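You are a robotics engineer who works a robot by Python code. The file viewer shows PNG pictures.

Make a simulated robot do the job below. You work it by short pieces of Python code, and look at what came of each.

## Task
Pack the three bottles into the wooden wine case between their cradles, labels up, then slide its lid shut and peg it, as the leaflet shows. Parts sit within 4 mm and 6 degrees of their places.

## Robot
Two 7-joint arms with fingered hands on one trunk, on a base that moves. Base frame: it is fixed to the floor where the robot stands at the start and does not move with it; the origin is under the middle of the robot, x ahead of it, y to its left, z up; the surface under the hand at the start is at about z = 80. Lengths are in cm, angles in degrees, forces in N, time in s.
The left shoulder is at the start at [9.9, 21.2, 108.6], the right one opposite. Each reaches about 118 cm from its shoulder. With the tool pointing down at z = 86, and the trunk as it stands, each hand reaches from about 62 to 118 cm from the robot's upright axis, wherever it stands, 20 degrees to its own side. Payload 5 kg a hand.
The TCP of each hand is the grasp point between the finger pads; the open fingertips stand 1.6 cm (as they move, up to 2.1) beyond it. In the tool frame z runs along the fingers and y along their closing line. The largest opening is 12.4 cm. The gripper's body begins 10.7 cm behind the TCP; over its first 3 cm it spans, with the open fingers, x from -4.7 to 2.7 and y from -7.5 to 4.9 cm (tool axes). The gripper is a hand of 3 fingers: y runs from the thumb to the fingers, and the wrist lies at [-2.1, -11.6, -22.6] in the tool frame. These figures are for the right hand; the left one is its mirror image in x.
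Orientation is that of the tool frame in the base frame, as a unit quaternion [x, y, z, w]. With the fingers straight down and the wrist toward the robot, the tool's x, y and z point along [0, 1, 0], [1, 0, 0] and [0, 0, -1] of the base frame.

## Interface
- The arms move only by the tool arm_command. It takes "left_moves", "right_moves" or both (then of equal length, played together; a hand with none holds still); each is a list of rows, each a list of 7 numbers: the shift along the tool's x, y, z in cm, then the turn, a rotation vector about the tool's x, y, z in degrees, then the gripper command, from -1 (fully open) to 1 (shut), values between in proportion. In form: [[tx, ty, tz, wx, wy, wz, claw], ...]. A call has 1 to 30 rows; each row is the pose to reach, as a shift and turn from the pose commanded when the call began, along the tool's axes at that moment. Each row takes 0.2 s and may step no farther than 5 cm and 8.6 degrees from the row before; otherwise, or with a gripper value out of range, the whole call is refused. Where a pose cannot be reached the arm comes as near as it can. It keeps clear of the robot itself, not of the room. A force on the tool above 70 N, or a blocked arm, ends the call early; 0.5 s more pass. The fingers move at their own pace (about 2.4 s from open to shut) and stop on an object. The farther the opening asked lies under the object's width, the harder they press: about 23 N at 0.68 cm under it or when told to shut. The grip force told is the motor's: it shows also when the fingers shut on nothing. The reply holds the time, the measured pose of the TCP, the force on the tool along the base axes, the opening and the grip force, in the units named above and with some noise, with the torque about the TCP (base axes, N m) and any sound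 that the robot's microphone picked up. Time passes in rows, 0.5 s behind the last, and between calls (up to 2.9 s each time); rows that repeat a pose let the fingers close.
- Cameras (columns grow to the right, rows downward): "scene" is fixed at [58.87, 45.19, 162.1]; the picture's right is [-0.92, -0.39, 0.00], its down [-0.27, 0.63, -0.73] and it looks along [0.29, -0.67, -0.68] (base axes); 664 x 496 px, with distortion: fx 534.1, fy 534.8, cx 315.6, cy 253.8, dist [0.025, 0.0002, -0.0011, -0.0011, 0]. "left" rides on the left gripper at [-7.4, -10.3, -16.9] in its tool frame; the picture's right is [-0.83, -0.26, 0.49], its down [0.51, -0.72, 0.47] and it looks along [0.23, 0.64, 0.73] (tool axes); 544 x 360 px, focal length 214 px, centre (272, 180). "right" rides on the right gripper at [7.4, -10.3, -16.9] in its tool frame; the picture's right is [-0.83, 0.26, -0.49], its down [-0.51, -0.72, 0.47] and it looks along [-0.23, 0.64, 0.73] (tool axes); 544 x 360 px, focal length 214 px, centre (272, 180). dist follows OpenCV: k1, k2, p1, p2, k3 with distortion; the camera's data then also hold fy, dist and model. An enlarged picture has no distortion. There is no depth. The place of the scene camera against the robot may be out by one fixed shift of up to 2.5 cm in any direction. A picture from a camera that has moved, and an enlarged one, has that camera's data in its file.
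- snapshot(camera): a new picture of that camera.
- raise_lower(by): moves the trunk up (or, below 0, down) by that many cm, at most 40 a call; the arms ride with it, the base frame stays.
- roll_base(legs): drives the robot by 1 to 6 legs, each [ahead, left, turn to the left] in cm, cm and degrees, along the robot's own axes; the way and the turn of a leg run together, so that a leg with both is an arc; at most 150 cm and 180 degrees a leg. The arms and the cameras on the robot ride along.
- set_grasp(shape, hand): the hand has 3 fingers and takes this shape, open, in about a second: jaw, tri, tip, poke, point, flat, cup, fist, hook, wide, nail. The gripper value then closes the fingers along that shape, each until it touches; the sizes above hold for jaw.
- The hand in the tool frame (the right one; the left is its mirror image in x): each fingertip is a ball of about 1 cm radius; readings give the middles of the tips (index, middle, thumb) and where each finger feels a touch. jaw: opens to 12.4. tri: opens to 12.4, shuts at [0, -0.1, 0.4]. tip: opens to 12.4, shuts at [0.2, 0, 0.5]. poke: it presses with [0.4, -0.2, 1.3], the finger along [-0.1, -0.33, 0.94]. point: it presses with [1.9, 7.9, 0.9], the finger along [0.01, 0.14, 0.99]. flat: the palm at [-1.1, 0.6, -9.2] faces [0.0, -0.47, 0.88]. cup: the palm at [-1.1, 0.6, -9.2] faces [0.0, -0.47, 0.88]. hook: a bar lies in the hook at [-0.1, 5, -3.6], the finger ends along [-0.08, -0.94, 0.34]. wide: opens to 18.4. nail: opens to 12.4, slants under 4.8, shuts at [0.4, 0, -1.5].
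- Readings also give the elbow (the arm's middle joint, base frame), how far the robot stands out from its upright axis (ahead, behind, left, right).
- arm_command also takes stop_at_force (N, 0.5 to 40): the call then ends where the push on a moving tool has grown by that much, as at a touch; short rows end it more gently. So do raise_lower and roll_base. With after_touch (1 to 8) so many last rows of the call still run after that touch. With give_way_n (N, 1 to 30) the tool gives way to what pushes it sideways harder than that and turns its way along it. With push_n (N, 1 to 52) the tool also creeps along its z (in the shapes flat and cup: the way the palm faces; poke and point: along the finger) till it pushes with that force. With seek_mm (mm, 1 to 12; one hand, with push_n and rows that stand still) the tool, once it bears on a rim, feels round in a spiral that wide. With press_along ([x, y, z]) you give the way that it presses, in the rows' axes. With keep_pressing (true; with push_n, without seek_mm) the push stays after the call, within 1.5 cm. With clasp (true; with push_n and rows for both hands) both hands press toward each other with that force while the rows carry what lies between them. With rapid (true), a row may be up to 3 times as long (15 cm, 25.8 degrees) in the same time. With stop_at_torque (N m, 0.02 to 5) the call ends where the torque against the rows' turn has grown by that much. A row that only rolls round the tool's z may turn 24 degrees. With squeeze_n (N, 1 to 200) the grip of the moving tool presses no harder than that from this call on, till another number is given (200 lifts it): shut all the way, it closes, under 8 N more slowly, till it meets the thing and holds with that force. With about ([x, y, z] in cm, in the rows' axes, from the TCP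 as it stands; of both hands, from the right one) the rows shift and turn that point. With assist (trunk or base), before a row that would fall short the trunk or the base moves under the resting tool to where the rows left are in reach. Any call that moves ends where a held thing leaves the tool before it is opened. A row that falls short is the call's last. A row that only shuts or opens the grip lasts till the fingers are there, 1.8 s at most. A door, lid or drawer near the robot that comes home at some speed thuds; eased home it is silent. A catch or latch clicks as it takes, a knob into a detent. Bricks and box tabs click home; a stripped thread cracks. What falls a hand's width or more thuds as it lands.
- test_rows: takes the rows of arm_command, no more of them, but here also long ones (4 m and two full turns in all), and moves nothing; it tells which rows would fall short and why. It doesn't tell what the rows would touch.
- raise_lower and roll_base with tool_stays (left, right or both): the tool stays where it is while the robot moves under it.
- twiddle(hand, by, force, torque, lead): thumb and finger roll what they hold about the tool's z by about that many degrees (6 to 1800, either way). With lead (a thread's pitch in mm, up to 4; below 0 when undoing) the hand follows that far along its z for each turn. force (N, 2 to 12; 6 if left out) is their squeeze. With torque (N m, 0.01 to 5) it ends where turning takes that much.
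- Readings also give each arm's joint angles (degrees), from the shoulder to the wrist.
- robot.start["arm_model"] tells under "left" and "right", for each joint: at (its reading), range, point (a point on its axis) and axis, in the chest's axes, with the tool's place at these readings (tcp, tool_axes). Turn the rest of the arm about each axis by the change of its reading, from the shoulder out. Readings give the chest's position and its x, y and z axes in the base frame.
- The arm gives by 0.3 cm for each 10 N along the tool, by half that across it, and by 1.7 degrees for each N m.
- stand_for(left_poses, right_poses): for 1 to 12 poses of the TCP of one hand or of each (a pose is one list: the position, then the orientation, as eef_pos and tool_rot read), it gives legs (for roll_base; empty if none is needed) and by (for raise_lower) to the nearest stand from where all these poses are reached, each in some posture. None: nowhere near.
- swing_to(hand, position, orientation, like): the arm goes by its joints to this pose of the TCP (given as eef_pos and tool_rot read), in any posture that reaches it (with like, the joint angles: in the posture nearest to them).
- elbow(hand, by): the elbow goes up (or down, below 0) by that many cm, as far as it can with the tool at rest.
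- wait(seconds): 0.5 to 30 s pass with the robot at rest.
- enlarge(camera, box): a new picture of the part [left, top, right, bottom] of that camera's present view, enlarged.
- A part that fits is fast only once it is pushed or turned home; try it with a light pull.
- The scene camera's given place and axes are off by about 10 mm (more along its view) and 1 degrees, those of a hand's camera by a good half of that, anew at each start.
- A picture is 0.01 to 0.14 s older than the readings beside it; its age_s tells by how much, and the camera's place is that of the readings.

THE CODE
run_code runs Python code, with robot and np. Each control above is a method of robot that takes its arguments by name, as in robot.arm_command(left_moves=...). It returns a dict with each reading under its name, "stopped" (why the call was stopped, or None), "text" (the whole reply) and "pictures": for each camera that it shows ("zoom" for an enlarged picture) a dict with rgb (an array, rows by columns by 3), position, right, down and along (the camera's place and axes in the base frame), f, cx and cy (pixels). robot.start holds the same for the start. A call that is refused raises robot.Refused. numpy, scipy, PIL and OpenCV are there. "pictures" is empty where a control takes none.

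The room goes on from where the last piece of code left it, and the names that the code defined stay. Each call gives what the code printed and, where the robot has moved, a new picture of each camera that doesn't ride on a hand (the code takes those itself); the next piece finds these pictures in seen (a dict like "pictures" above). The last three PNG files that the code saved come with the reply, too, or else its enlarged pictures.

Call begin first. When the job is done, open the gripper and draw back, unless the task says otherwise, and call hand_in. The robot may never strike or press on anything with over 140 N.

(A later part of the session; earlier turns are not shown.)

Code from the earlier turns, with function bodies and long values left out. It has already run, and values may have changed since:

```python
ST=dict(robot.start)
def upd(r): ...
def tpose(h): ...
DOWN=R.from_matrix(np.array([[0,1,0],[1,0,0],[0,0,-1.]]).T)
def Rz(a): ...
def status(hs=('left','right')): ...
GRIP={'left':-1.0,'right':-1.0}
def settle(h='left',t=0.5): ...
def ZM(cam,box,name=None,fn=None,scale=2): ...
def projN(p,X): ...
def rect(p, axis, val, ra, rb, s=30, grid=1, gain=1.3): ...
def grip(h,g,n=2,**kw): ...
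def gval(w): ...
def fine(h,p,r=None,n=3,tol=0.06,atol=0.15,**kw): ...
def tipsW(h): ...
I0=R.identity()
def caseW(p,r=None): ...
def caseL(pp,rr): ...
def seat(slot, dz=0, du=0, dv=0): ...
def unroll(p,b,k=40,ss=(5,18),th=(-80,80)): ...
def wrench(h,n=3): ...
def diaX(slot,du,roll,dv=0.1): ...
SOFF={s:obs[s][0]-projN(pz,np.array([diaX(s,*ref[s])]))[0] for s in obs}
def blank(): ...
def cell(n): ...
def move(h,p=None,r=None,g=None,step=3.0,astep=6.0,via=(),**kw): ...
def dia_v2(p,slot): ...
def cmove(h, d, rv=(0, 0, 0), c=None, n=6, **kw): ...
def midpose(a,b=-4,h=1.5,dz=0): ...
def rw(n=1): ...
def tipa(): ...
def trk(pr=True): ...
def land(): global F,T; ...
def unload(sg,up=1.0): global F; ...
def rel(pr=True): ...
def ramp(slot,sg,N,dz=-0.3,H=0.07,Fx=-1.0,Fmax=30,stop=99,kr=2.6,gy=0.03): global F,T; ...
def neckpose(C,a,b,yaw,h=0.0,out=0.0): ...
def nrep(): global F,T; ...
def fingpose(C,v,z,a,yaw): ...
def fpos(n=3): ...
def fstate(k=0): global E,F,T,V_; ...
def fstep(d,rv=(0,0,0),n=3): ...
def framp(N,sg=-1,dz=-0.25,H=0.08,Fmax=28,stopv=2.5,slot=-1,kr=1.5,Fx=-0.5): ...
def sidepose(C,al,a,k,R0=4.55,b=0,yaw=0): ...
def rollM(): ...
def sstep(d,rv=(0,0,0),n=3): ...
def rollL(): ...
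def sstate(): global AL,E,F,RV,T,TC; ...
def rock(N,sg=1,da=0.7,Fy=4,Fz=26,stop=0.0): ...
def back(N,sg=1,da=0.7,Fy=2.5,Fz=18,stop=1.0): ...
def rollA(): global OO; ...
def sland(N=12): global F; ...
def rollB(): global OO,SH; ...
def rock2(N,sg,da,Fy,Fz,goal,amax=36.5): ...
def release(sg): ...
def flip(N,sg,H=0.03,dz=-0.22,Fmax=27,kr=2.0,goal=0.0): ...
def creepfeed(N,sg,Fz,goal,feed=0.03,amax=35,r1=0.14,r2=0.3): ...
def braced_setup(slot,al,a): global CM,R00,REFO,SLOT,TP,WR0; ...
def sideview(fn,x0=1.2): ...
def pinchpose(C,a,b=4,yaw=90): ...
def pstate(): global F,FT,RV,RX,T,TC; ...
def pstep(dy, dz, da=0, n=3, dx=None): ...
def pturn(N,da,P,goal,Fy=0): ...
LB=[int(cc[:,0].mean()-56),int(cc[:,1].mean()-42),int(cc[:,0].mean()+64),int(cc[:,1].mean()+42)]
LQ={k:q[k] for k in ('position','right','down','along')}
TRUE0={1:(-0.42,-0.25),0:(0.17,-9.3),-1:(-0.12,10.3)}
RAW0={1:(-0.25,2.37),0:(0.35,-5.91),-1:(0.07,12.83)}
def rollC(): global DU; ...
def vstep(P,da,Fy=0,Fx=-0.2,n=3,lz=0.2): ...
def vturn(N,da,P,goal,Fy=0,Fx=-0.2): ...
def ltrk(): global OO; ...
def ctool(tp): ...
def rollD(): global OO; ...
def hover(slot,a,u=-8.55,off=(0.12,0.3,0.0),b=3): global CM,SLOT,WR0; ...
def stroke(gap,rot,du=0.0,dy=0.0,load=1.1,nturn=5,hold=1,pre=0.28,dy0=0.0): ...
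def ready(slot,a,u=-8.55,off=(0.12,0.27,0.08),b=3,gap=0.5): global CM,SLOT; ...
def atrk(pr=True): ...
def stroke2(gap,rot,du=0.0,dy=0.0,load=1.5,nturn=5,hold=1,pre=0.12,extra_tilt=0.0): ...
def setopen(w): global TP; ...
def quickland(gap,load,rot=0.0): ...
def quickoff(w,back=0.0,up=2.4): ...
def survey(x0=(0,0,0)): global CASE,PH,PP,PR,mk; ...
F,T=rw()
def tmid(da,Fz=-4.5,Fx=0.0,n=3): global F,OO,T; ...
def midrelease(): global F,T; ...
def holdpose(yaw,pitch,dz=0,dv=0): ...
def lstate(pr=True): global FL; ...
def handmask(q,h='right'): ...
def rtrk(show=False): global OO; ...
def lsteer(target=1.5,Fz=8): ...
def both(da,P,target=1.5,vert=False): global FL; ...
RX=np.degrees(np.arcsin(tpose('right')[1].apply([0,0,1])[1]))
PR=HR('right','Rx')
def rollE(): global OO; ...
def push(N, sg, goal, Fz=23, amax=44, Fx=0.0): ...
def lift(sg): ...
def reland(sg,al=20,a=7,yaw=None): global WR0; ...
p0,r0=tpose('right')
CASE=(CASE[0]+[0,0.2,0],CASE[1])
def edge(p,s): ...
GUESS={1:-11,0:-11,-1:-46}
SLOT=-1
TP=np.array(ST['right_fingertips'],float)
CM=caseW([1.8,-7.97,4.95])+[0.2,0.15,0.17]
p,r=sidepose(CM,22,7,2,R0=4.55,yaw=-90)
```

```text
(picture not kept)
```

```python
grip('right',-1,3); reland(-1,11); push(15,-1,-3,Fx=-0.3,amax=44,Fz=25); lift(-1); blank()
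```

```text
right opening 11.67 grip 0.1 tips [[0.94, 7.07, 0.47], [-1.6, 7.25, 0.53], [0.07, -7.23, 0.13]] 
[L u0.02 -10.1 | M u0.38 -11.7 | R e-33.0] 8370 [-0.1  2.4  1.1] T -10 E [0.8 4.3] al 11 rx 7.4 op 14.06  c(al 6 r 3.57 d[0.5 0.7]) ROLL -33.03
[L u0.02 -10.1 | M u0.38 -11.7 | R e-30.7] 8373 [-0.1  2.5  5.5] T -17 E [1.04 4.14] al 14 rx 7.4 op 14.13  c(al 11 r 3.53 d[0.5 0.6]) ROLL -30.69
[L u0.02 -10.1 | M u0.38 -11.7 | R e-30.7] 8376 [-0.4  0.8  9.5] T 3 E [1.12 4.22] al 15 rx 6.8 op 14.16  c(al 12 r 3.48 d[0.5 0.8]) ROLL -30.69
[L u0.02 -10.1 | M u0.38 -11.7 | R e-30.3] 8378 [-0.9  0.6 15.6] T 5 E [1.24 4.04] al 17 rx 6.9 op 14.24  c(al 12 r 3.56 d[0.6 0.5]) ROLL -30.30
[L u0.01 -10.0 | M u0.38 -11.7 | R e-29.9] 8381 [ 0.4  0.  18.8] T 16 E [1.37 3.97] al 19 rx 6.7 op 14.26  c(al 17 r 3.46 d[0.4 0.6]) ROLL -29.91
[L u0.02 -10.0 | M u0.38 -11.6 | R e-29.9] 8384 [-0.1 -0.1 22.7] T 23 E [1.45 3.93] al 20 rx 6.6 op 14.29  c(al 16 r 3.47 d[0.6 0.5]) ROLL -29.91
[L u0.02 -10.0 | M u0.38 -11.7 | R e-29.5] 8386 [-1.   0.1 23.5] T 22 E [1.46 3.88] al 21 rx 6.3 op 14.29  c(al 19 r 3.35 d[0.5 0.7]) ROLL -29.52
[L u0.02 -10.0 | M u0.38 -11.7 | R e-28.7] 8389 [-1.3 -0.6 24.6] T 20 E [1.51 3.82] al 22 rx 6.4 op 14.20  c(al 19 r 3.39 d[0.5 0.6]) ROLL -28.74
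[L u0.02 -10.0 | M u0.38 -11.7 | R e-28.7] 8392 [-1.2 -0.3 23.4] T 24 E [1.5  3.73] al 22 rx 6.3 op 14.20  c(al 20 r 3.28 d[0.5 0.6]) ROLL -28.74
[L u0.02 -10.0 | M u0.38 -11.7 | R e-28.4] 8394 [-0.8 -0.5 24. ] T 30 E [1.69 3.62] al 25 rx 6.4 op 14.20  c(al 25 r 3.23 d[0.4 0.7]) ROLL -28.35
[L u0.02 -10.0 | M u0.38 -11.7 | R e-28.4] 8397 [-1.5 -0.2 23.5] T 28 E [1.7  3.58] al 25 rx 6.3 op 14.20  c(al 24 r 3.28 d[0.4 0.6]) ROLL -28.35
[L u0.02 -10.0 | M u0.38 -11.6 | R e-27.6] 8400 [-0.9 -0.2 24.5] T 31 E [1.95 3.69] al 28 rx 6.0 op 14.26  c(al 26 r 3.36 d[0.6 0.6]) ROLL -27.58
[L u0.02 -10.4 | M u0.38 -12.4 | R e-23.3] 8402 [ 1.1  4.9 13. ] T 11 E [2.38 2.67] al 42 rx 4.9 op 14.50  c(al 40 r 3.04 d[0.5 0.3]) ROLL -23.29
[L u0.02 -11.0 | M u0.39 -13.0 | R u-0.02 -19.1] 8405 [ 0.5  5.2 14.2] T 3 E [2.65 2.67] al 45 rx 4.2 op 14.74  c(al 44 r 3.25 d[0.4 0.3]) ROLL -19.09
[L u0.02 -11.0 | M u0.39 -13.2 | R u0.01 -22.2]
at 8409 s; pictures: scene, z.png
```

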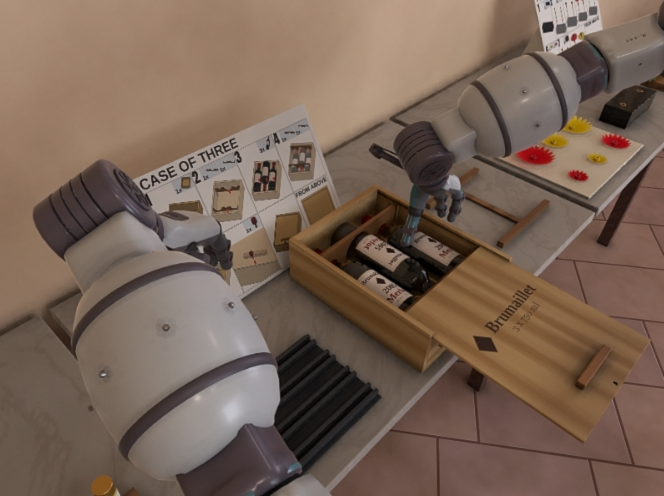

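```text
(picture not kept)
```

```python
CM=CM+[0,-0.27,-0.05]; CASE=(CASE[0]+[0,-0.15,0],CASE[1]); grip('right',-1,3); reland(-1,22); push(15,-1,1,Fx=-0.3,amax=47,Fz=23); lift(-1); blank()
```

```text
right opening 12.28 grip 0.0 tips [[0.94, 7.07, 0.47], [-1.6, 7.25, 0.53], [0.03, -7.2, 0.26]] 
[L u0.00 -8.0 | M u0.35 -9.7 | R u-0.04 -18.3] 8416 [-0.1 -0.2  0.7] T -2 E [1.84 4.29] al 23 rx 7.0 op 14.36  c(al 20 r 3.71 d[0.6 0.7]) ROLL -18.33
[L u0.00 -8.0 | M u0.35 -9.7 | R u-0.04 -18.4] 8417 [0.1 0.3 3.1] T 6 E [1.95 4.19] al 25 rx 6.8 op 14.53  c(al 22 r 3.78 d[0.6 0.6]) ROLL -18.40
[L u0.00 -8.2 | M u0.36 -9.9 | R u-0.02 -19.3] 8420 [-1.3  4.4  6.3] T -12 E [2.09 3.95] al 28 rx 6.5 op 14.32  c(al 25 r 3.59 d[0.7 0.6]) ROLL -19.30
[L u0.00 -8.2 | M u0.35 -9.8 | R u-0.04 -18.8] 8422 [0.1 2.6 9.4] T 1 E [2.12 3.95] al 28 rx 6.2 op 14.36  c(al 26 r 3.56 d[0.7 0.7]) ROLL -18.76
[L u0.00 -8.2 | M u0.36 -9.9 | R u-0.04 -17.9] 8425 [-0.5  3.2 12.8] T 9 E [2.31 3.62] al 33 rx 6.0 op 14.31  c(al 28 r 3.59 d[0.7 0.4]) ROLL -17.90
[L u0.00 -8.3 | M u0.35 -10.1 | R u-0.05 -15.6] 8428 [-0.5  4.2 14.3] T 18 E [2.62 3.33] al 38 rx 5.4 op 14.32  c(al 37 r 3.51 d[0.6 0.5]) ROLL -15.64
[L u0.00 -8.5 | M u0.35 -10.4 | R u-0.05 -14.4] 8430 [ 0.   4.2 18. ] T 21 E [2.62 3.28] al 39 rx 5.3 op 14.32  c(al 38 r 3.49 d[0.5 0.5]) ROLL -14.41
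[L u0.01 -8.7 | M u0.36 -10.6 | R u-0.03 -11.5] 8433 [-1.1  4.5 16. ] T 17 E [3.23 2.73] al 50 rx 4.6 op 14.78  c(al 48 r 3.37 d[0.8 0.4]) ROLL -11.47
[L u0.01 -8.8 | M u0.36 -10.8 | R u-0.04 -12.4]
at 8438 s; pictures: scene, z.png
```

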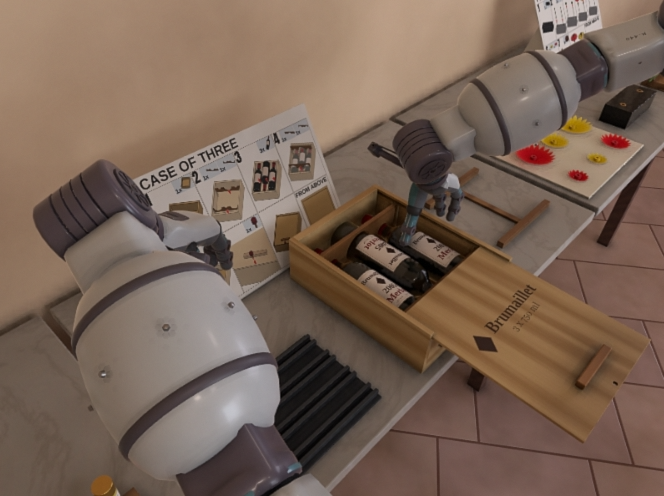

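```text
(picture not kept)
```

```python
CM=CM+[0,-0.05,0]; grip('right',-1,3); reland(-1,21); push(16,-1,2,Fx=-0.3,amax=42,Fz=23); lift(-1); blank()
```

```text
right opening 11.67 grip 0.1 tips [[0.94, 7.07, 0.47], [-1.6, 7.25, 0.53], [0.01, -7.32, 0.18]] 
[L u0.01 -8.7 | M u0.36 -10.6 | R u-0.04 -12.4] 8450 [-0.2  0.3  0.1] T 3 E [1.66 4.3 ] al 21 rx 7.2 op 14.30  c(al 24 r 3.77 d[0.2 0.8]) ROLL -12.41
[L u0.01 -8.7 | M u0.35 -10.6 | R u-0.06 -11.4] 8453 [0.1 0.2 4.5] T 9 E [1.44 4.26] al 19 rx 7.2 op 14.08  c(al 22 r 3.65 d[0.2 0.9]) ROLL -11.41
[L u0.01 -8.7 | M u0.35 -10.6 | R u-0.06 -10.8] 8456 [-0.4 -0.6  9.7] T 17 E [1.54 4.24] al 20 rx 7.0 op 14.13  c(al 22 r 3.69 d[0.2 0.8]) ROLL -10.76
[L u0.00 -8.6 | M u0.35 -10.6 | R u-0.06 -9.7] 8458 [-0.4 -0.9 14.1] T 20 E [1.72 4.18] al 22 rx 6.9 op 14.30  c(al 24 r 3.73 d[0.3 0.8]) ROLL -9.68
[L u0.01 -8.7 | M u0.35 -10.6 | R u-0.06 -9.1] 8461 [-0.2 -0.2 18. ] T 27 E [1.6  4.21] al 21 rx 6.9 op 14.26  c(al 24 r 3.67 d[0.2 0.8]) ROLL -9.08
[L u0.01 -8.7 | M u0.36 -10.6 | R u-0.06 -7.8] 8464 [-0.7  0.5 21.2] T 32 E [1.7  4.12] al 22 rx 6.6 op 14.31  c(al 25 r 3.72 d[0.2 0.7]) ROLL -7.76
[L u0.01 -8.7 | M u0.36 -10.6 | R u-0.05 -7.0] 8467 [-1.2  0.1 21. ] T 38 E [1.96 4.1 ] al 26 rx 6.7 op 14.31  c(al 29 r 3.80 d[0.2 0.8]) ROLL -7.00
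[L u0.00 -8.7 | M u0.36 -10.7 | R u-0.05 -4.1] 8470 [-0.5  1.5 21.2] T 41 E [2.18 4.04] al 28 rx 6.4 op 14.43  c(al 31 r 3.85 d[0.3 0.7]) ROLL -4.07
[L u0.00 -8.7 | M u0.36 -10.7 | R u-0.05 -3.8] 8472 [ 0.1  0.6 22.8] T 46 E [2.21 3.93] al 29 rx 6.4 op 14.43  c(al 31 r 3.78 d[0.4 0.6]) ROLL -3.75
[L u0.01 -8.7 | M u0.35 -10.6 | R u-0.05 -3.4] 8475 [-0.1 -1.  22.7] T 49 E [2.21 3.93] al 29 rx 6.4 op 14.35  c(al 31 r 3.81 d[0.3 0.6]) ROLL -3.41
[L u0.01 -8.7 | M u0.36 -10.6 | R u-0.04 -2.8] 8477 [-0.4 -1.4 24.3] T 49 E [2.18 3.99] al 29 rx 6.5 op 14.26  c(al 32 r 3.82 d[0.2 0.7]) ROLL -2.78
[L u0.01 -8.9 | M u0.36 -10.8 | R u-0.02 6.3] 8480 [-0.2  3.1 13.6] T 25 E [2.64 3.36] al 38 rx 5.5 op 14.33  c(al 41 r 3.85 d[0.2 0.4]) ROLL 6.28
[L u0.01 -8.8 | M u0.36 -10.9 | R u-0.03 6.5]
at 8485 s; pictures: scene, z.png
```

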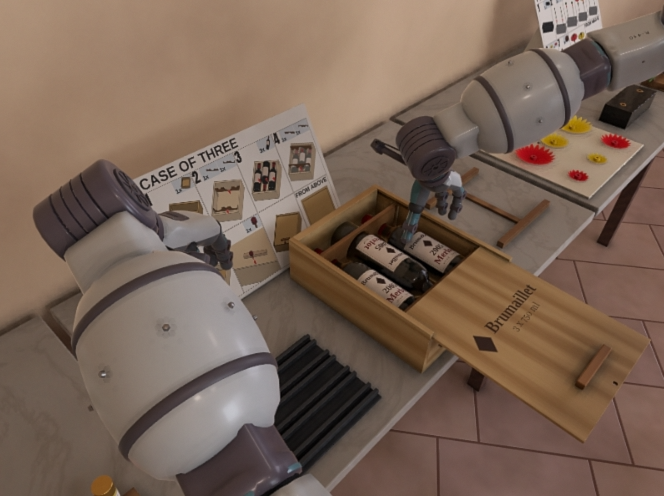

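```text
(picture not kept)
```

```python
p0,r0=tpose('right'); move('right',p0+[0,-0.3,11],r0,step=2,stop_at_force=4)
move('right',[86,-18,101],Rz(90)*DOWN,via=[([80,-16,104],Rz(-45)*DOWN),([80,-16,104],Rz(0)*DOWN),([80,-16,104],Rz(45)*DOWN)],astep=8,stop_at_force=5)
upd(robot.set_grasp(shape='tip',hand='right')); GRIP['right']=-1; grip('right',-1,3); upd(robot.wait(seconds=1.0)); setopen(5.3)
upd(robot.set_grasp(shape='wide',hand='left')); GRIP['left']=-1
move('left',[86,10,101],Rz(-90)*DOWN,via=[([85,22,104],Rz(-80)*DOWN)],stop_at_force=5); settle()
o=survey(); a=rect(PR,'z',79.9+10.33,(-19,12),(60,80),s=30,gain=1.3); a.save('a.png'); blank()
```

```text
right opening 11.52 grip 0.1 tips [[0.13, 6.85, 0.41], [-1.27, -0.46, -5.73], [0.0, -7.22, 0.21]] 
right opening 6.21 grip 0.0 tips [[0.01, 4.09, 0.52], [-1.34, -0.41, -5.68], [0.0, -4.18, 0.4]] 
right opening 5.19 grip 0.0 tips [[-0.05, 3.6, 0.5], [-1.34, -0.41, -5.68], [-0.07, -3.71, 0.27]] 
[-0.02  0.01  0.01 -0.06 -0.03  0.01 -0.07 -0.08 -0.02 -0.08 -0.    0.1   0.06 -0.04  0.13] [399, 400] med 0.16
[79.65 -3.96 79.9 ] [0.   0.   0.35]
  dia 1 [[0.07, -9.44, 2.3], [0.04, -11.0, 2.26]]
  slot  1 du 0.10 | dv body -0.13 neck -0.15 | dz body -0.03 neck -0.04 | roll -7.7 [77, 77] med 0.27
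  dia 0 [[0.39, -9.74, 2.25], [0.35, -11.3, 2.27]]
  slot  0 du 0.34 | dv body 0.12 neck 0.25 | dz body -0.02 neck 0.03 | roll -13.1 [59, 82] med 0.22
  dia -1 [[0.07, 6.12, 2.18], [0.02, 4.85, 2.34]]
  slot -1 du 0.08 | dv body 0.26 neck 0.05 | dz body -0.09 neck -0.06 | roll 2.0 [76, 54] med 0.36
at 8524 s; pictures: scene, a.png, z.png
```

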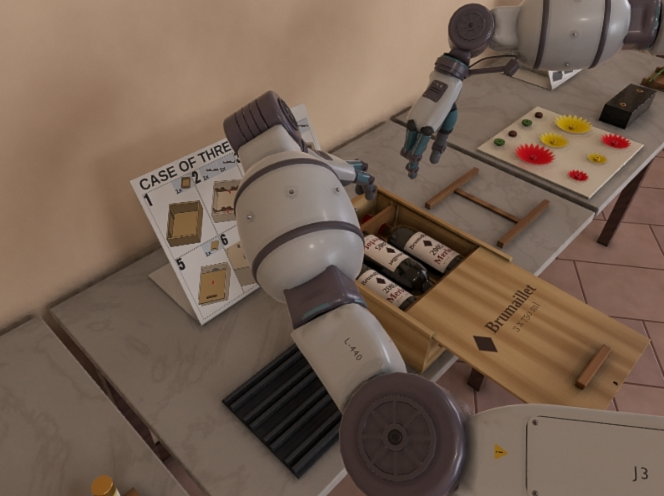

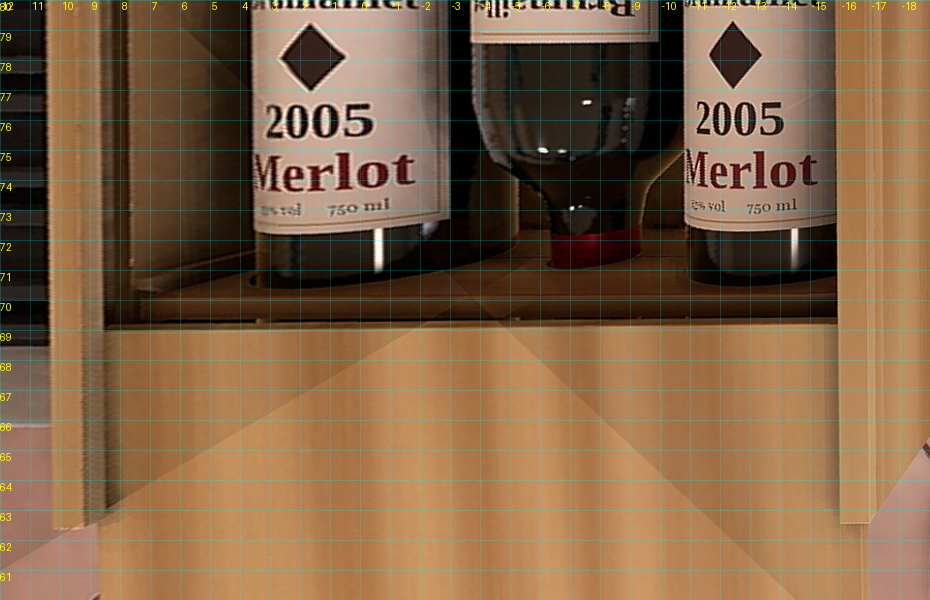

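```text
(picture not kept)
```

```python
def settrack(true):
    global LQ,RAW0,TRUE0,LB
    q=ZM('left',[0,0,544,360]); cc=projN(q,np.array([diaX(s,0,0) for s in (1,0,-1)])); LB=[int(cc[:,0].mean()-56),int(cc[:,1].mean()-46),int(cc[:,0].mean()+64),int(cc[:,1].mean()+40)]
    q=ZM('left',LB); LQ={k:q[k] for k in ('position','right','down','along')}; RAW0={s:tuple(dia_v2(q,s)[:2]) for s in (1,0,-1)}; TRUE0=true; print(RAW0)
# rolls are counted from each bottle's balance point
settrack({1:(0.06,-9.2),0:(0.36,-9.3),-1:(0.05,5.5)}); ROLL=rollD
move('right',[74,-14,99],Rz(90)*DOWN,step=2,stop_at_force=4); setopen(5.1)
ready(-1,-25,u=-8.6,off=(0.12,0.25,0.08),gap=0.7); print((tipsW('right')-CM).round(2)[[0,2]]); atrk(); print()
stroke(0.7,8.5,du=0.0,dy=-0.2,load=1.35,nturn=5); upd(robot.wait(seconds=3.0)); atrk(); blank()
```

```text
{1: (np.float64(0.12552533103047736), np.float64(-4.3179211507625075)), 0: (np.float64(0.41966440422326734), np.float64(-4.11217079932008)), -1: (np.float64(0.10171091445424452), np.float64(10.684128627252443))}
right opening 6.01 grip 0.0 tips [[0.05, 4.02, 0.45], [-1.34, -0.41, -5.68], [-0.02, -4.12, 0.28]] 
right opening 5.25 grip 0.1 tips [[-0.02, 3.51, 0.5], [-1.34, -0.41, -5.68], [0.1, -3.61, 0.27]] 
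[[ 0.12  4.36  1.64]
 [-0.02 -1.98  4.89]]
[L u0.06 -9.2 | M u0.36 -9.3 | R u0.05 5.5] 
None None 5.0
[L u0.05 -9.2 | M u0.36 -9.0 | R u0.07 -3.7] 
[L u0.06 -9.3 | M u0.36 -9.3 | R u0.08 -4.1]
at 8549 s; pictures: scene, z.png
```

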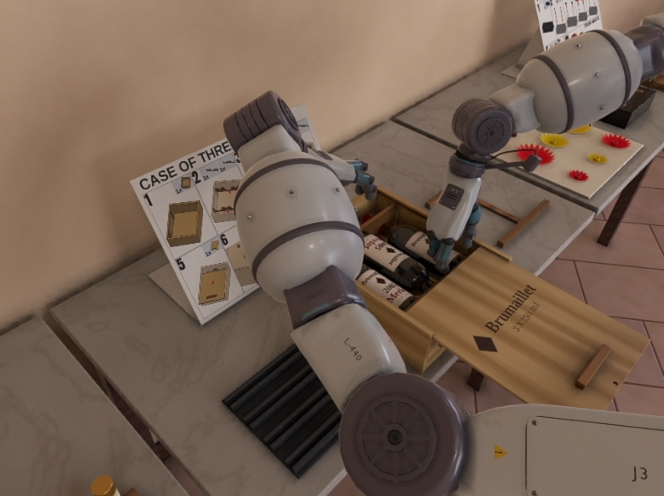

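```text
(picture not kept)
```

```python
def rollF():
    global OO
    OO=atrk(False); sh=OO[0][1]+9.3 if 0 in OO else 0.0
    print('[sh %.1f|%s]'%(sh,' '.join('%s u%.2f %.1f'%('RML'[s+1],OO[s][0],OO[s][1]-sh) for s in OO if s)),end=' ')
    return OO[SLOT][1]-sh if SLOT in OO else np.nan
ROLL=rollF
cmove('right',[0,0,0.6],n=2); setopen(4.8)
ready(-1,-12.5,u=-8.65,off=(0.12,0.22,0.08),gap=0.8); WR0=wrench('right',2); print((tipsW('right')-CM).round(2)[[0,2]],ST['right_touch'])
quickland(0.8,1.15,-1.5)
for i in range(9):
    pstep(np.clip(FT[1]*0.04,-.12,.12),np.clip((FT[2]-16)*0.045,-.2,.12),-1.6 if RV<-1.5 else -1.0,n=2)
    if RV>0.8 or abs(T)>65 or RX<-24.3: break
quickoff(5.5,back=0.8); upd(robot.wait(seconds=3.0)); atrk(); blank()
```

```text
right opening 5.65 grip 0.0 tips [[-0.06, 3.73, 0.49], [-1.34, -0.41, -5.68], [0.0, -3.88, 0.43]] 
right opening 4.84 grip 0.1 tips [[0.09, 3.29, 0.46], [-1.34, -0.41, -5.68], [0.01, -3.46, 0.3]] 
[[-0.04  4.13  2.8 ]
 [ 0.06 -2.42  4.42]] None
[sh 0.5|L u0.18 -9.7] 8559 Ft [-0.7 -4.3 15. ] T -25 rx -14.3 op 6.95 g5  i(67 r3.72 -0.5,0.4) t(-38 r3.57 0.6,0.6) ROLL nan
[sh 0.6|L u0.17 -9.8] 8561 Ft [ 0.4 -3.3 15.6] T -14 rx -15.5 op 7.10 g4  i(68 r3.58 -0.7,0.5) t(-37 r3.55 0.8,0.5) ROLL nan
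[sh 0.9|L u0.15 -9.9] 8563 Ft [ 0.  -1.5 13.5] T -6 rx -15.9 op 7.21 g5  i(74 r3.64 -0.6,0.4) t(-39 r3.47 0.7,0.6) ROLL nan
[sh 0.5|L u0.15 -9.9] 8564 Ft [ 0.2 -0.9 14.5] T 7 rx -16.6 op 7.21 g5  i(74 r3.58 -0.6,0.4) t(-38 r3.46 0.8,0.6) ROLL nan
[sh 0.5|L u0.16 -10.0] 8565 Ft [-0.3 -0.7 15.8] T 12 rx -17.4 op 7.13 g5  i(71 r3.52 -0.6,0.4) t(-36 r3.64 0.7,0.4) ROLL nan
[sh 0.5|L u0.16 -10.0] 8567 Ft [ 0.6 -1.9 16.8] T 24 rx -18.4 op 7.05 g4  i(72 r3.50 -0.6,0.4) t(-36 r3.70 0.6,0.6) ROLL nan
[sh 0.7|L u0.15 -10.0] 8569 Ft [ 0.  -1.3 15.6] T 28 rx -19.0 op 7.05 g6  i(75 r3.68 -0.6,0.4) t(-34 r3.49 0.7,0.6) ROLL nan
[sh 0.3|L u0.15 -9.9] 8570 Ft [ 0.4 -0.3 15.4] T 37 rx -20.2 op 7.05 g5  i(77 r3.77 -0.4,0.4) t(-31 r3.55 0.7,0.4) ROLL nan
[sh 0.2|L u0.16 -10.0] 8571 Ft [ 0.4 -0.3 17.2] T 36 rx -21.0 op 7.05 g6  i(77 r3.70 -0.5,0.3) t(-33 r3.57 0.6,0.5) ROLL nan
[sh 0.3|L u0.16 -10.0] 8573 Ft [-1.3  1.  15.6] T 39 rx -21.7 op 7.05 g5  i(77 r3.57 -0.6,0.4) t(-32 r3.53 0.7,0.5) ROLL nan
None [L u0.06 -9.3 | M u0.36 -9.2 | R u0.08 -7.0] 
[L u0.06 -9.5 | M u0.36 -9.5 | R u0.08 -7.3]
at 8579 s; pictures: scene, z.png
```

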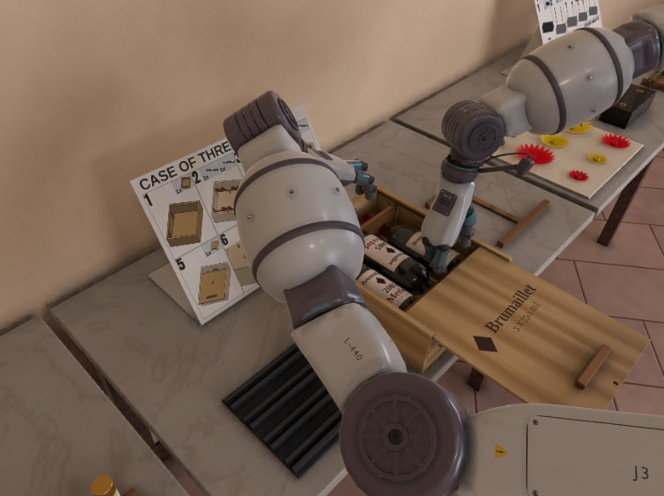

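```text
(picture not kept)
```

```python
import time
status()
try:
    print(len(CELLS))
except Exception as e: print(e)
import builtins
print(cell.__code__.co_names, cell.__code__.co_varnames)
```

```text
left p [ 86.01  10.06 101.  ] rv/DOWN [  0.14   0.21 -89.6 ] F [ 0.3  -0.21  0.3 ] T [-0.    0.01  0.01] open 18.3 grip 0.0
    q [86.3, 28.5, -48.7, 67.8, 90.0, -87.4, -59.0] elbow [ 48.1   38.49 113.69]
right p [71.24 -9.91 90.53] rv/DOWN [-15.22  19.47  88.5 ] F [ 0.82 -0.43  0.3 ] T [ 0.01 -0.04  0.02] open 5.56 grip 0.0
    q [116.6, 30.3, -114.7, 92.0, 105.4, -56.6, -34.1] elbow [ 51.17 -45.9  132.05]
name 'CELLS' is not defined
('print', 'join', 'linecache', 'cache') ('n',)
at 8579 s; pictures: none, as the robot has not moved
```

```python
import inspect
import linecache
ns=sorted(int(k[4:]) for k in linecache.cache if k.startswith('code') and k[4:].isdigit())
p0,r0=tpose('right'); move('right',p0+[0.3,0,8],r0,step=1.2,stop_at_force=4)
move('right',[80,-16,104],Rz(90)*DOWN,stop_at_force=4); atrk(); print()
move('left',[84,38,106],Rz(-60)*DOWN,via=[([85,22,104],Rz(-80)*DOWN)],stop_at_force=5)
upd(robot.set_grasp(shape='jaw',hand='right')); GRIP['right']=-1; grip('right',-1,4,squeeze_n=200); upd(robot.wait(seconds=1.0))
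move('right',[81,-14,105],Rz(-90)*DOWN,via=[([80,-16,104],Rz(45)*DOWN),([80,-16,104],Rz(0)*DOWN),([80,-16,104],Rz(-45)*DOWN)],astep=8,stop_at_force=5)
GUESS={1:-11,0:-11,-1:-9}; SLOT=-1; ROLL=rollE; KK=2; HND='right'
rollE(); TP=np.array(ST['right_fingertips'],float); print(TP, CASE[0]); blank()
```

```text
[L u0.05 -9.1 | M u0.36 -9.1 | R u0.08 -7.0] 
right opening 11.44 grip 0.2 tips [[0.78, 7.11, 0.43], [-1.63, 7.09, 0.6], [0.15, -7.2, 0.2]] 
[L u0.03 -9.4 | M u0.39 -11.4 | R u0.02 -8.4] [[ 0.78  7.11  0.43]
 [-1.63  7.09  0.6 ]
 [ 0.15 -7.2   0.2 ]] [79.65 -3.96 79.9 ]
at 8612 s; pictures: scene, z.png
```

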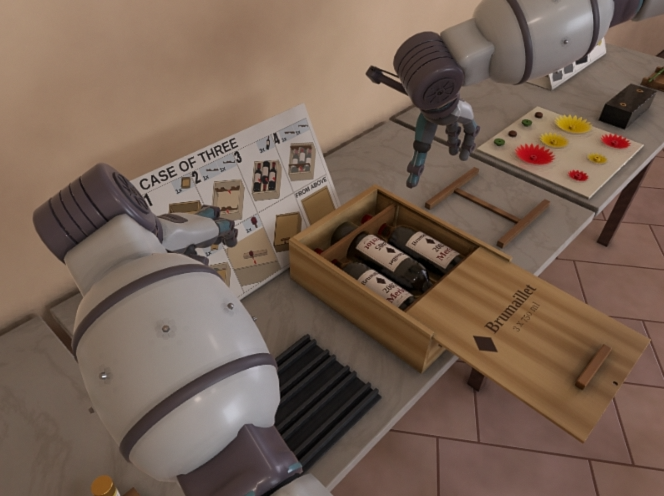

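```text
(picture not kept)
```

```python
CM=caseW([1.8,-7.97,4.95])+[0.2,0.1,0.12]
p,r=sidepose(CM,21,7,2,R0=4.55,yaw=-90); print([caseL(p+r.apply(t),I0)[0].round(2) for t in TP])
move('right',p+[0,0,10],r,step=2,astep=6,stop_at_force=4); move('right',p+[0,0,1.2],r,step=1,stop_at_force=2); fine('right',p+[0,0,0.4],r); WR0=wrench('right',2)
sland(); push(16,-1,2,Fx=-0.3,amax=42,Fz=23); lift(-1); blank()
```

```text
[array([  2.55, -20.42,   7.35]), array([  0.14, -20.36,   7.18]), array([ 2.01, -6.24,  9.32])]
[L u0.03 -9.3 | M u0.39 -11.3 | R u0.02 -8.6] 8630 [ 0.2 -0.1  0.3] T 2 E [1.55 4.43] al 19 rx 7.1 op 14.29  c(al 25 r 3.60 d[0.2 1.2]) ROLL -8.58
[L u0.03 -9.4 | M u0.39 -11.4 | R u0.02 -9.0] 8633 [-0.2  3.1  4.7] T -1 E [1.55 4.17] al 20 rx 7.0 op 14.12  c(al 23 r 3.64 d[0.2 0.8]) ROLL -8.97
[L u0.03 -9.4 | M u0.39 -11.4 | R u0.02 -8.3] 8635 [-0.9  1.9  9.4] T -0 E [1.72 4.18] al 22 rx 6.8 op 14.12  c(al 26 r 3.80 d[0.2 0.7]) ROLL -8.30
[L u0.03 -9.4 | M u0.39 -11.3 | R u0.04 -4.7] 8638 [-0.6 -0.1 13.3] T 25 E [1.97 4.18] al 25 rx 6.6 op 14.22  c(al 27 r 3.86 d[0.3 0.7]) ROLL -4.72
[L u0.03 -9.4 | M u0.39 -11.4 | R u0.04 -4.5] 8641 [-0.5  2.3 17.2] T 22 E [1.95 4.03] al 26 rx 6.5 op 14.20  c(al 30 r 3.78 d[0.2 0.7]) ROLL -4.47
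[L u0.03 -9.3 | M u0.39 -11.3 | R u0.03 -3.6] 8643 [ 0.3 -1.8 21.2] T 44 E [2.1  3.99] al 28 rx 6.5 op 14.25  c(al 30 r 3.71 d[0.4 0.7]) ROLL -3.62
[L u0.03 -9.3 | M u0.39 -11.3 | R u0.03 -3.5] 8646 [ 0.1 -0.7 21.5] T 44 E [2.12 4.04] al 28 rx 6.5 op 14.12  c(al 29 r 3.82 d[0.3 0.7]) ROLL -3.54
[L u0.04 -10.3 | M u0.40 -12.4 | R u0.03 6.1] 8649 [ 0.1  3.8 12.9] T 18 E [2.47 3.25] al 37 rx 4.9 op 14.35  c(al 38 r 3.54 d[0.3 0.4]) ROLL 6.14
[L u0.04 -10.2 | M u0.40 -12.5 | R u0.02 6.1]
at 8654 s; pictures: scene, z.png
```

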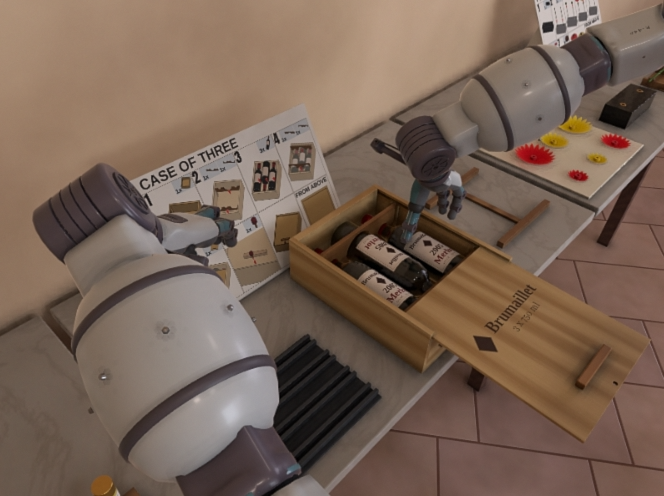

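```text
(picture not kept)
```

```python
p0,r0=tpose('right'); move('right',p0+[0,-0.3,11],r0,step=2,stop_at_force=4)
move('right',[86,-18,101],Rz(90)*DOWN,via=[([80,-16,104],Rz(-45)*DOWN),([80,-16,104],Rz(0)*DOWN),([80,-16,104],Rz(45)*DOWN)],astep=8,stop_at_force=5)
upd(robot.set_grasp(shape='tip',hand='right')); GRIP['right']=-1; grip('right',-1,3); upd(robot.wait(seconds=1.0)); setopen(5.3)
move('left',[86,10,101],Rz(-90)*DOWN,via=[([85,22,104],Rz(-80)*DOWN)],stop_at_force=5); settle()
o=survey(); atrk(); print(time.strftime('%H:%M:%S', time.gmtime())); blank()
```

```text
right opening 11.69 grip 0.0 tips [[0.03, 7.02, 0.3], [-1.36, -0.4, -5.67], [-0.05, -7.11, 0.16]] 
right opening 6.29 grip 0.1 tips [[0.03, 4.14, 0.51], [-1.32, -0.34, -5.69], [0.06, -4.23, 0.42]] 
right opening 5.26 grip 0.0 tips [[0.0, 3.56, 0.46], [-1.31, -0.41, -5.66], [0.06, -3.73, 0.37]] 
[-0.01  0.07 -0.02  0.1   0.03 -0.02 -0.08  0.01  0.01 -0.03  0.15  0.09  0.09  0.07  0.13] [398, 391] med 0.15
[79.64 -3.89 79.9 ] [0.   0.   0.33]
  dia 1 [[0.06, -10.07, 2.32], [0.04, -11.43, 2.24]]
  slot  1 du 0.10 | dv body -0.11 neck -0.14 | dz body -0.07 neck -0.04 | roll -8.1 [79, 78] med 0.22
  dia 0 [[0.38, -10.34, 2.3], [0.36, -11.64, 2.28]]
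  slot  0 du 0.34 | dv body 0.11 neck 0.20 | dz body -0.02 neck 0.03 | roll -13.1 [59, 82] med 0.14
  dia -1 [[0.09, 6.31, 2.2], [0.07, 4.87, 2.33]]
  slot -1 du 0.12 | dv body 0.15 neck 0.07 | dz body -0.11 neck -0.01 | roll 3.1 [78, 54] med 0.30
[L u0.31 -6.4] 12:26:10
at 8693 s; pictures: scene, z.png
```

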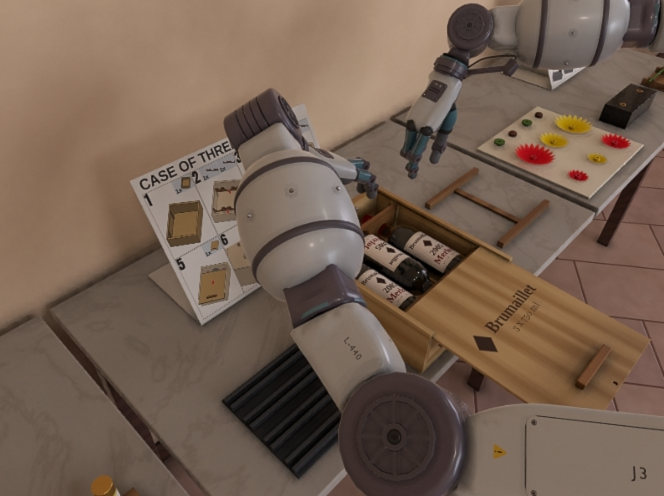

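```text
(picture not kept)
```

```python
settrack({1:(0.06,-9.2),0:(0.36,-9.4),-1:(0.08,7.0)}); ROLL=rollF
move('right',[74,-14,99],Rz(90)*DOWN,step=2,stop_at_force=4); setopen(5.1)
ready(-1,-25,u=-8.6,off=(0.12,0.25,0.08),gap=0.7); print((tipsW('right')-CM).round(2)[[0,2]]); atrk(); print()
stroke(0.7,7.0,du=0.0,dy=-0.2,load=1.35,nturn=5); upd(robot.wait(seconds=3.0)); atrk(); blank()
```

```text
{1: (np.float64(0.26777815468110866), np.float64(-8.162084111034567)), 0: (np.float64(0.5854983434566972), np.float64(-8.640223862850348)), -1: (np.float64(0.2943795214245668), np.float64(7.348262957508767))}
right opening 5.89 grip 0.0 tips [[-0.02, 4.01, 0.54], [-1.31, -0.41, -5.66], [0.01, -4.01, 0.21]] 
right opening 5.1 grip 0.1 tips [[0.15, 3.46, 0.56], [-1.31, -0.43, -5.7], [0.06, -3.6, 0.29]] 
[[-0.06  4.41  1.51]
 [ 0.03 -1.9   4.71]]
[L u0.06 -9.5 | M u0.35 -9.8 | R u0.08 6.7] 
None None 4.99
[L u0.06 -8.7 | M u0.35 -8.6 | R u0.10 4.0] 
[L u0.06 -9.2 | M u0.36 -9.4 | R u0.10 3.3]
at 8718 s; pictures: scene, z.png
```

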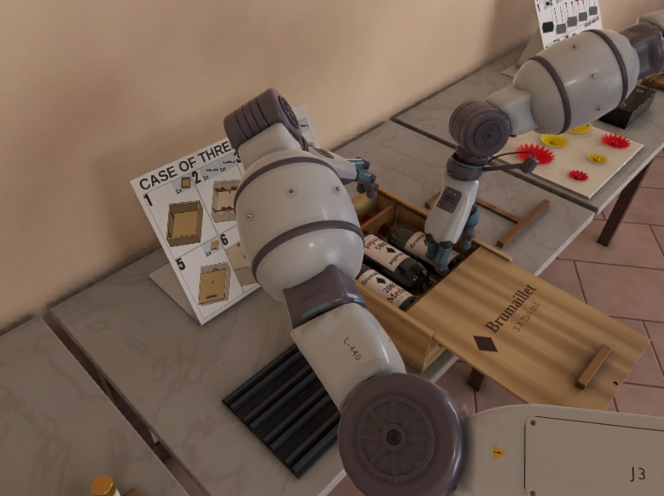

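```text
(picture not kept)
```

```python
setopen(5.1)
ready(-1,-25,u=-8.6,off=(0.12,0.25,0.08),gap=0.7); print((tipsW('right')-CM).round(2)[[0,2]]); atrk(); print()
stroke(0.7,3.5,du=0.0,dy=-0.15,load=1.35,nturn=4); upd(robot.wait(seconds=3.0)); atrk(); blank()
```

```text
right opening 5.87 grip 0.1 tips [[-0.01, 3.99, 0.5], [-1.31, -0.43, -5.7], [-0.01, -4.04, 0.25]] 
right opening 5.04 grip 0.0 tips [[0.06, 3.53, 0.47], [-1.31, -0.43, -5.7], [-0.06, -3.49, 0.4]] 
[[ 0.02  4.3   1.71]
 [ 0.16 -2.04  4.73]]
[L u0.05 -9.2 | M u0.35 -9.4 | R u0.09 3.3] 
None None 4.96
[L u0.06 -9.1 | M u0.36 -9.2 | R u0.11 -1.3] 
[L u0.06 -9.2 | M u0.36 -9.4 | R u0.11 -1.6]
at 8732 s; pictures: scene, z.png
```

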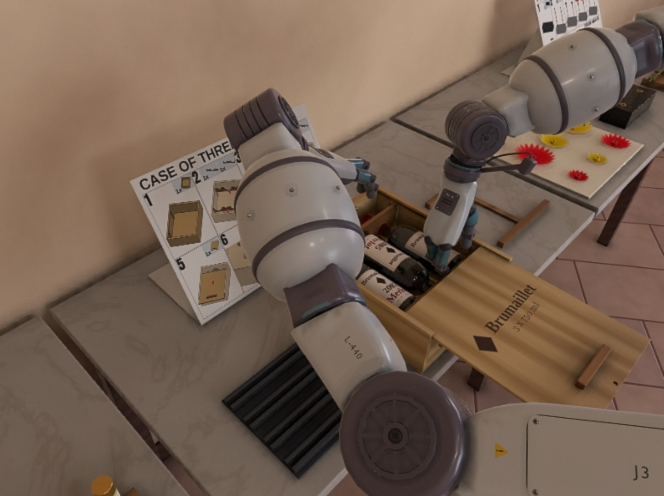

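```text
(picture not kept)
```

```python
p0,r0=tpose('right'); move('right',p0+[0.2,0.3,7],r0,step=1.2,stop_at_force=3)
setopen(5.0); ready(1,25.5,u=-8.55,off=(0.12,0.25,0.08),gap=0.7); print((tipsW('right')-CM).round(2)[[0,2]]); atrk(); print()
stroke(0.7,-10.5,du=0.1,dy=0.2,load=1.5,nturn=6); upd(robot.wait(seconds=3.0)); atrk(); blank()
```

```text
right opening 5.8 grip 0.0 tips [[-0.02, 3.87, 0.46], [-1.31, -0.43, -5.7], [0.01, -4.01, 0.22]] 
right opening 4.93 grip 0.1 tips [[0.03, 3.45, 0.41], [-1.31, -0.43, -5.7], [-0.02, -3.61, 0.37]] 
touching [None, None, [-0.08, -2.91, 0.98]]
[[ 0.23  1.88  4.61]
 [ 0.3  -4.51  1.63]]
[L u0.07 -8.8 | M u0.36 -9.0 | R u0.11 -2.0] 
None None 5.03
[L u0.09 -0.3 | M u0.35 -7.9 | R u0.09 -1.0] 
[L u0.10 -0.5 | M u0.35 -8.4 | R u0.10 -1.5]
at 8759 s; pictures: scene, z.png
```

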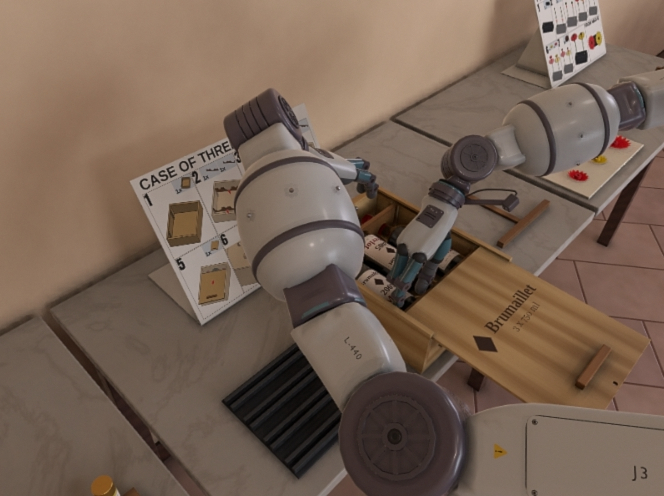

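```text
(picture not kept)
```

```python
p0,r0=tpose('right'); move('right',p0+[0.2,-0.3,7],r0,step=1.2,stop_at_force=3)
move('right',[86,-18,101],Rz(90)*DOWN,stop_at_force=4); settle(); o=survey(); atrk(); print(); blank()
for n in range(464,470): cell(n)
```

```text
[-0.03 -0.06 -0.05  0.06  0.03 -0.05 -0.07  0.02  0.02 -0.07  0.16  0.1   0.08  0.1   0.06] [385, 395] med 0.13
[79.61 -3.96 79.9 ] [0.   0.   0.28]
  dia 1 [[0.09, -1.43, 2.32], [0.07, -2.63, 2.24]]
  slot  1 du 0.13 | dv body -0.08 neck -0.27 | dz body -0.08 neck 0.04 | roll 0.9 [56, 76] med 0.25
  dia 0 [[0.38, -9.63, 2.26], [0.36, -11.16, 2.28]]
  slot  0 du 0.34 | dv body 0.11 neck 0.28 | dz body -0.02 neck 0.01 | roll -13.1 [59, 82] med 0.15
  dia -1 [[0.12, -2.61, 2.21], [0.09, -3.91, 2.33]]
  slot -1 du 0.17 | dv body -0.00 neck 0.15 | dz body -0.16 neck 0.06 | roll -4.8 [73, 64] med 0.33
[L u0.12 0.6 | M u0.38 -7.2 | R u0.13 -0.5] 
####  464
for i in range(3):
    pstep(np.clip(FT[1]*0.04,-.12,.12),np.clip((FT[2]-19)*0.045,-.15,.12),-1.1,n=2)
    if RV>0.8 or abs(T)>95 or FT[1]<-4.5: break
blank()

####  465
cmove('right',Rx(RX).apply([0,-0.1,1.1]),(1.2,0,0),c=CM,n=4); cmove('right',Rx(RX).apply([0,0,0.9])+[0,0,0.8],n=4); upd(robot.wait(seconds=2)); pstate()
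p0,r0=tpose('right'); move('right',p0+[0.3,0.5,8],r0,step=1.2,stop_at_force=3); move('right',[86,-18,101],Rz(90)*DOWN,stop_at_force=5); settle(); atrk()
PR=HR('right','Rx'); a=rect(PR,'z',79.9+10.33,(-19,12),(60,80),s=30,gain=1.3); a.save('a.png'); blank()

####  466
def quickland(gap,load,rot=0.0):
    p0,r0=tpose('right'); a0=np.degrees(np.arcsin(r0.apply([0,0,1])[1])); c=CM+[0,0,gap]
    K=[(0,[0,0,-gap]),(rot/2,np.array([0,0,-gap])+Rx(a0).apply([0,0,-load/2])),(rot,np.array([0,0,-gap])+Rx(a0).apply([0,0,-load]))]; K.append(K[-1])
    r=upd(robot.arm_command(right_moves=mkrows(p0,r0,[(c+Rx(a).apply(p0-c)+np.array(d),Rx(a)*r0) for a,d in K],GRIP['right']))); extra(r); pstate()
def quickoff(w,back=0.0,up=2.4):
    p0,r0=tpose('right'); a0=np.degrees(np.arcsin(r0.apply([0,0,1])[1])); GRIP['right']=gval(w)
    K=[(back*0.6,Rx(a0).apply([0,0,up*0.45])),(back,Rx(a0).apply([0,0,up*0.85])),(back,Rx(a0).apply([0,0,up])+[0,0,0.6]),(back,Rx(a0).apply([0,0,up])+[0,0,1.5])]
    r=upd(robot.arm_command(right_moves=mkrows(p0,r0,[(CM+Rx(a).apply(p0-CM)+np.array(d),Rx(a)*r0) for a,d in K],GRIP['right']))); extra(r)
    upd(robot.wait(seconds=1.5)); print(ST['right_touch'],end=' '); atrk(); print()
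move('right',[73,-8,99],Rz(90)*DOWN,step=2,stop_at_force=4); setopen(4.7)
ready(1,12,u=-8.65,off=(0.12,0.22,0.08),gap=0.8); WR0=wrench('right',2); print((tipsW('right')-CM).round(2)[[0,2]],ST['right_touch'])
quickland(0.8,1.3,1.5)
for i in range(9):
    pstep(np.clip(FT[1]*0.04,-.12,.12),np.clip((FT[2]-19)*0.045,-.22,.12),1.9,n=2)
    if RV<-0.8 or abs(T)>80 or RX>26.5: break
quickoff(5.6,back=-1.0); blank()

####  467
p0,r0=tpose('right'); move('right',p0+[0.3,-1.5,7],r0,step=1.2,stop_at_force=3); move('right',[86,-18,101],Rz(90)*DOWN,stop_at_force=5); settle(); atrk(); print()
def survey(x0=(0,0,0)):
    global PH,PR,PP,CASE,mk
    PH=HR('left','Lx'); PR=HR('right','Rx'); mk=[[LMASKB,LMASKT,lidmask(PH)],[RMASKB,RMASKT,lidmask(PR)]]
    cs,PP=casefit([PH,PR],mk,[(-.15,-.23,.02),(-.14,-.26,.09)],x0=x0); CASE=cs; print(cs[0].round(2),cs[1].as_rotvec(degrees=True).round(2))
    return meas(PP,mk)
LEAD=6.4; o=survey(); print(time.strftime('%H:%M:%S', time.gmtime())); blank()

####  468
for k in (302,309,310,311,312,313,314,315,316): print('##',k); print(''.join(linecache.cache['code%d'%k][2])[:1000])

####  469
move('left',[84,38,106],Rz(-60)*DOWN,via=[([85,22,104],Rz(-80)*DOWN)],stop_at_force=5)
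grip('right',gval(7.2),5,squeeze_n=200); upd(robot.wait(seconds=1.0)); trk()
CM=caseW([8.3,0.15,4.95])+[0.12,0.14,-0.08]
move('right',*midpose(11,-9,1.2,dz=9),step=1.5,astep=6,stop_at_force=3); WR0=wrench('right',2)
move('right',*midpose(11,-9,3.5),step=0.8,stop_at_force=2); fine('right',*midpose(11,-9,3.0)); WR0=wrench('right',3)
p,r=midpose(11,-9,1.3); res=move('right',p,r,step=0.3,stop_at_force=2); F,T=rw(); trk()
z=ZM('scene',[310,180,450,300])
at 8774 s; pictures: scene, z.png
```

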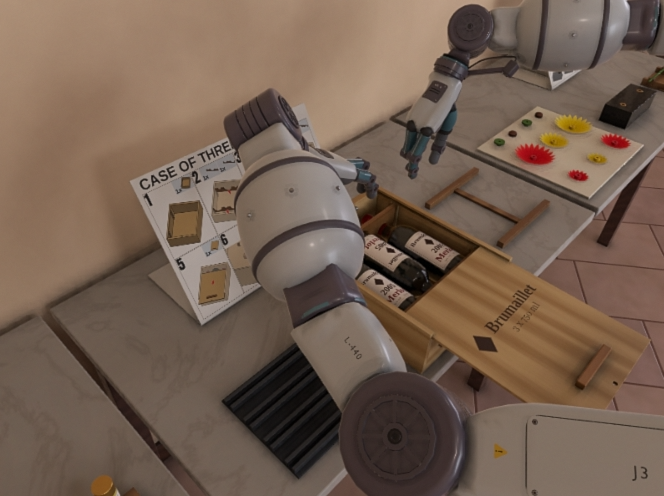

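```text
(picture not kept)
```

```python
move('left',[84,38,106],Rz(-60)*DOWN,via=[([85,22,104],Rz(-80)*DOWN)],stop_at_force=5)
grip('right',gval(7.2),5,squeeze_n=200); upd(robot.wait(seconds=1.0)); trk()
CM=caseW([8.3,0.15,4.95])+[0.12,0.14,-0.08]
move('right',*midpose(11,-9,1.2,dz=9),step=1.5,astep=6,stop_at_force=3); WR0=wrench('right',2)
move('right',*midpose(11,-9,3.5),step=0.8,stop_at_force=2); fine('right',*midpose(11,-9,3.0)); WR0=wrench('right',3)
p,r=midpose(11,-9,1.3); res=move('right',p,r,step=0.3,stop_at_force=2); F,T=rw(); trk()
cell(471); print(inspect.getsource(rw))
z=ZM('scene',[310,180,450,300])
```

```text
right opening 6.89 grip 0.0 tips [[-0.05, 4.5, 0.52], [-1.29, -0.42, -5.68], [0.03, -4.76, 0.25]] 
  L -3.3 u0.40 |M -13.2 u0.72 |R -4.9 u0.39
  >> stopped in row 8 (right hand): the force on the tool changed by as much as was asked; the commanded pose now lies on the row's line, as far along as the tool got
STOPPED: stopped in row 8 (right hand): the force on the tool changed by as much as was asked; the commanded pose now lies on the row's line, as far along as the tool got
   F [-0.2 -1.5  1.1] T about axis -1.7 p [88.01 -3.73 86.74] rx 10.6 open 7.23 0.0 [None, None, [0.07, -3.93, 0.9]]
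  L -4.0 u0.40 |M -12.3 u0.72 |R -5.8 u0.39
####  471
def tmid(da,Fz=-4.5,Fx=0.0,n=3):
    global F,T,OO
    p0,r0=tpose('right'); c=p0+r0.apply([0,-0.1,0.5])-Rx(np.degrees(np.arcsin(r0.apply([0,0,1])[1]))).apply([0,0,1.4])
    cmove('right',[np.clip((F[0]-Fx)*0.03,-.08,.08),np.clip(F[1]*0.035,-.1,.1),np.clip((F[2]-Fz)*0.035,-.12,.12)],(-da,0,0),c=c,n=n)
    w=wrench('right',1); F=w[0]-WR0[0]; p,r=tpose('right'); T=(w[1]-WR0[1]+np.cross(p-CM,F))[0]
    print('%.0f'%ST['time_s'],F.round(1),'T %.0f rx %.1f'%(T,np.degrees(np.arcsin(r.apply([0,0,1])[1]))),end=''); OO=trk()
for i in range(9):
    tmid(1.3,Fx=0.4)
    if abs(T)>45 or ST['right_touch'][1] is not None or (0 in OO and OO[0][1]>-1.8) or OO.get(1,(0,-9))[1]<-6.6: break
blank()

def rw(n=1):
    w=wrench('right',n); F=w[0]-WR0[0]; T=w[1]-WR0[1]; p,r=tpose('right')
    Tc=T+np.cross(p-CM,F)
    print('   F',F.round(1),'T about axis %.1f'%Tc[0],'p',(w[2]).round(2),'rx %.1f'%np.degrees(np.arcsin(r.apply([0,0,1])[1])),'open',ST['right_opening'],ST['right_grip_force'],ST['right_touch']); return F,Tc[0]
at 8807 s; pictures: scene, 13625_zoom.png, 13638_zoom.png, 13639_zoom.png
```

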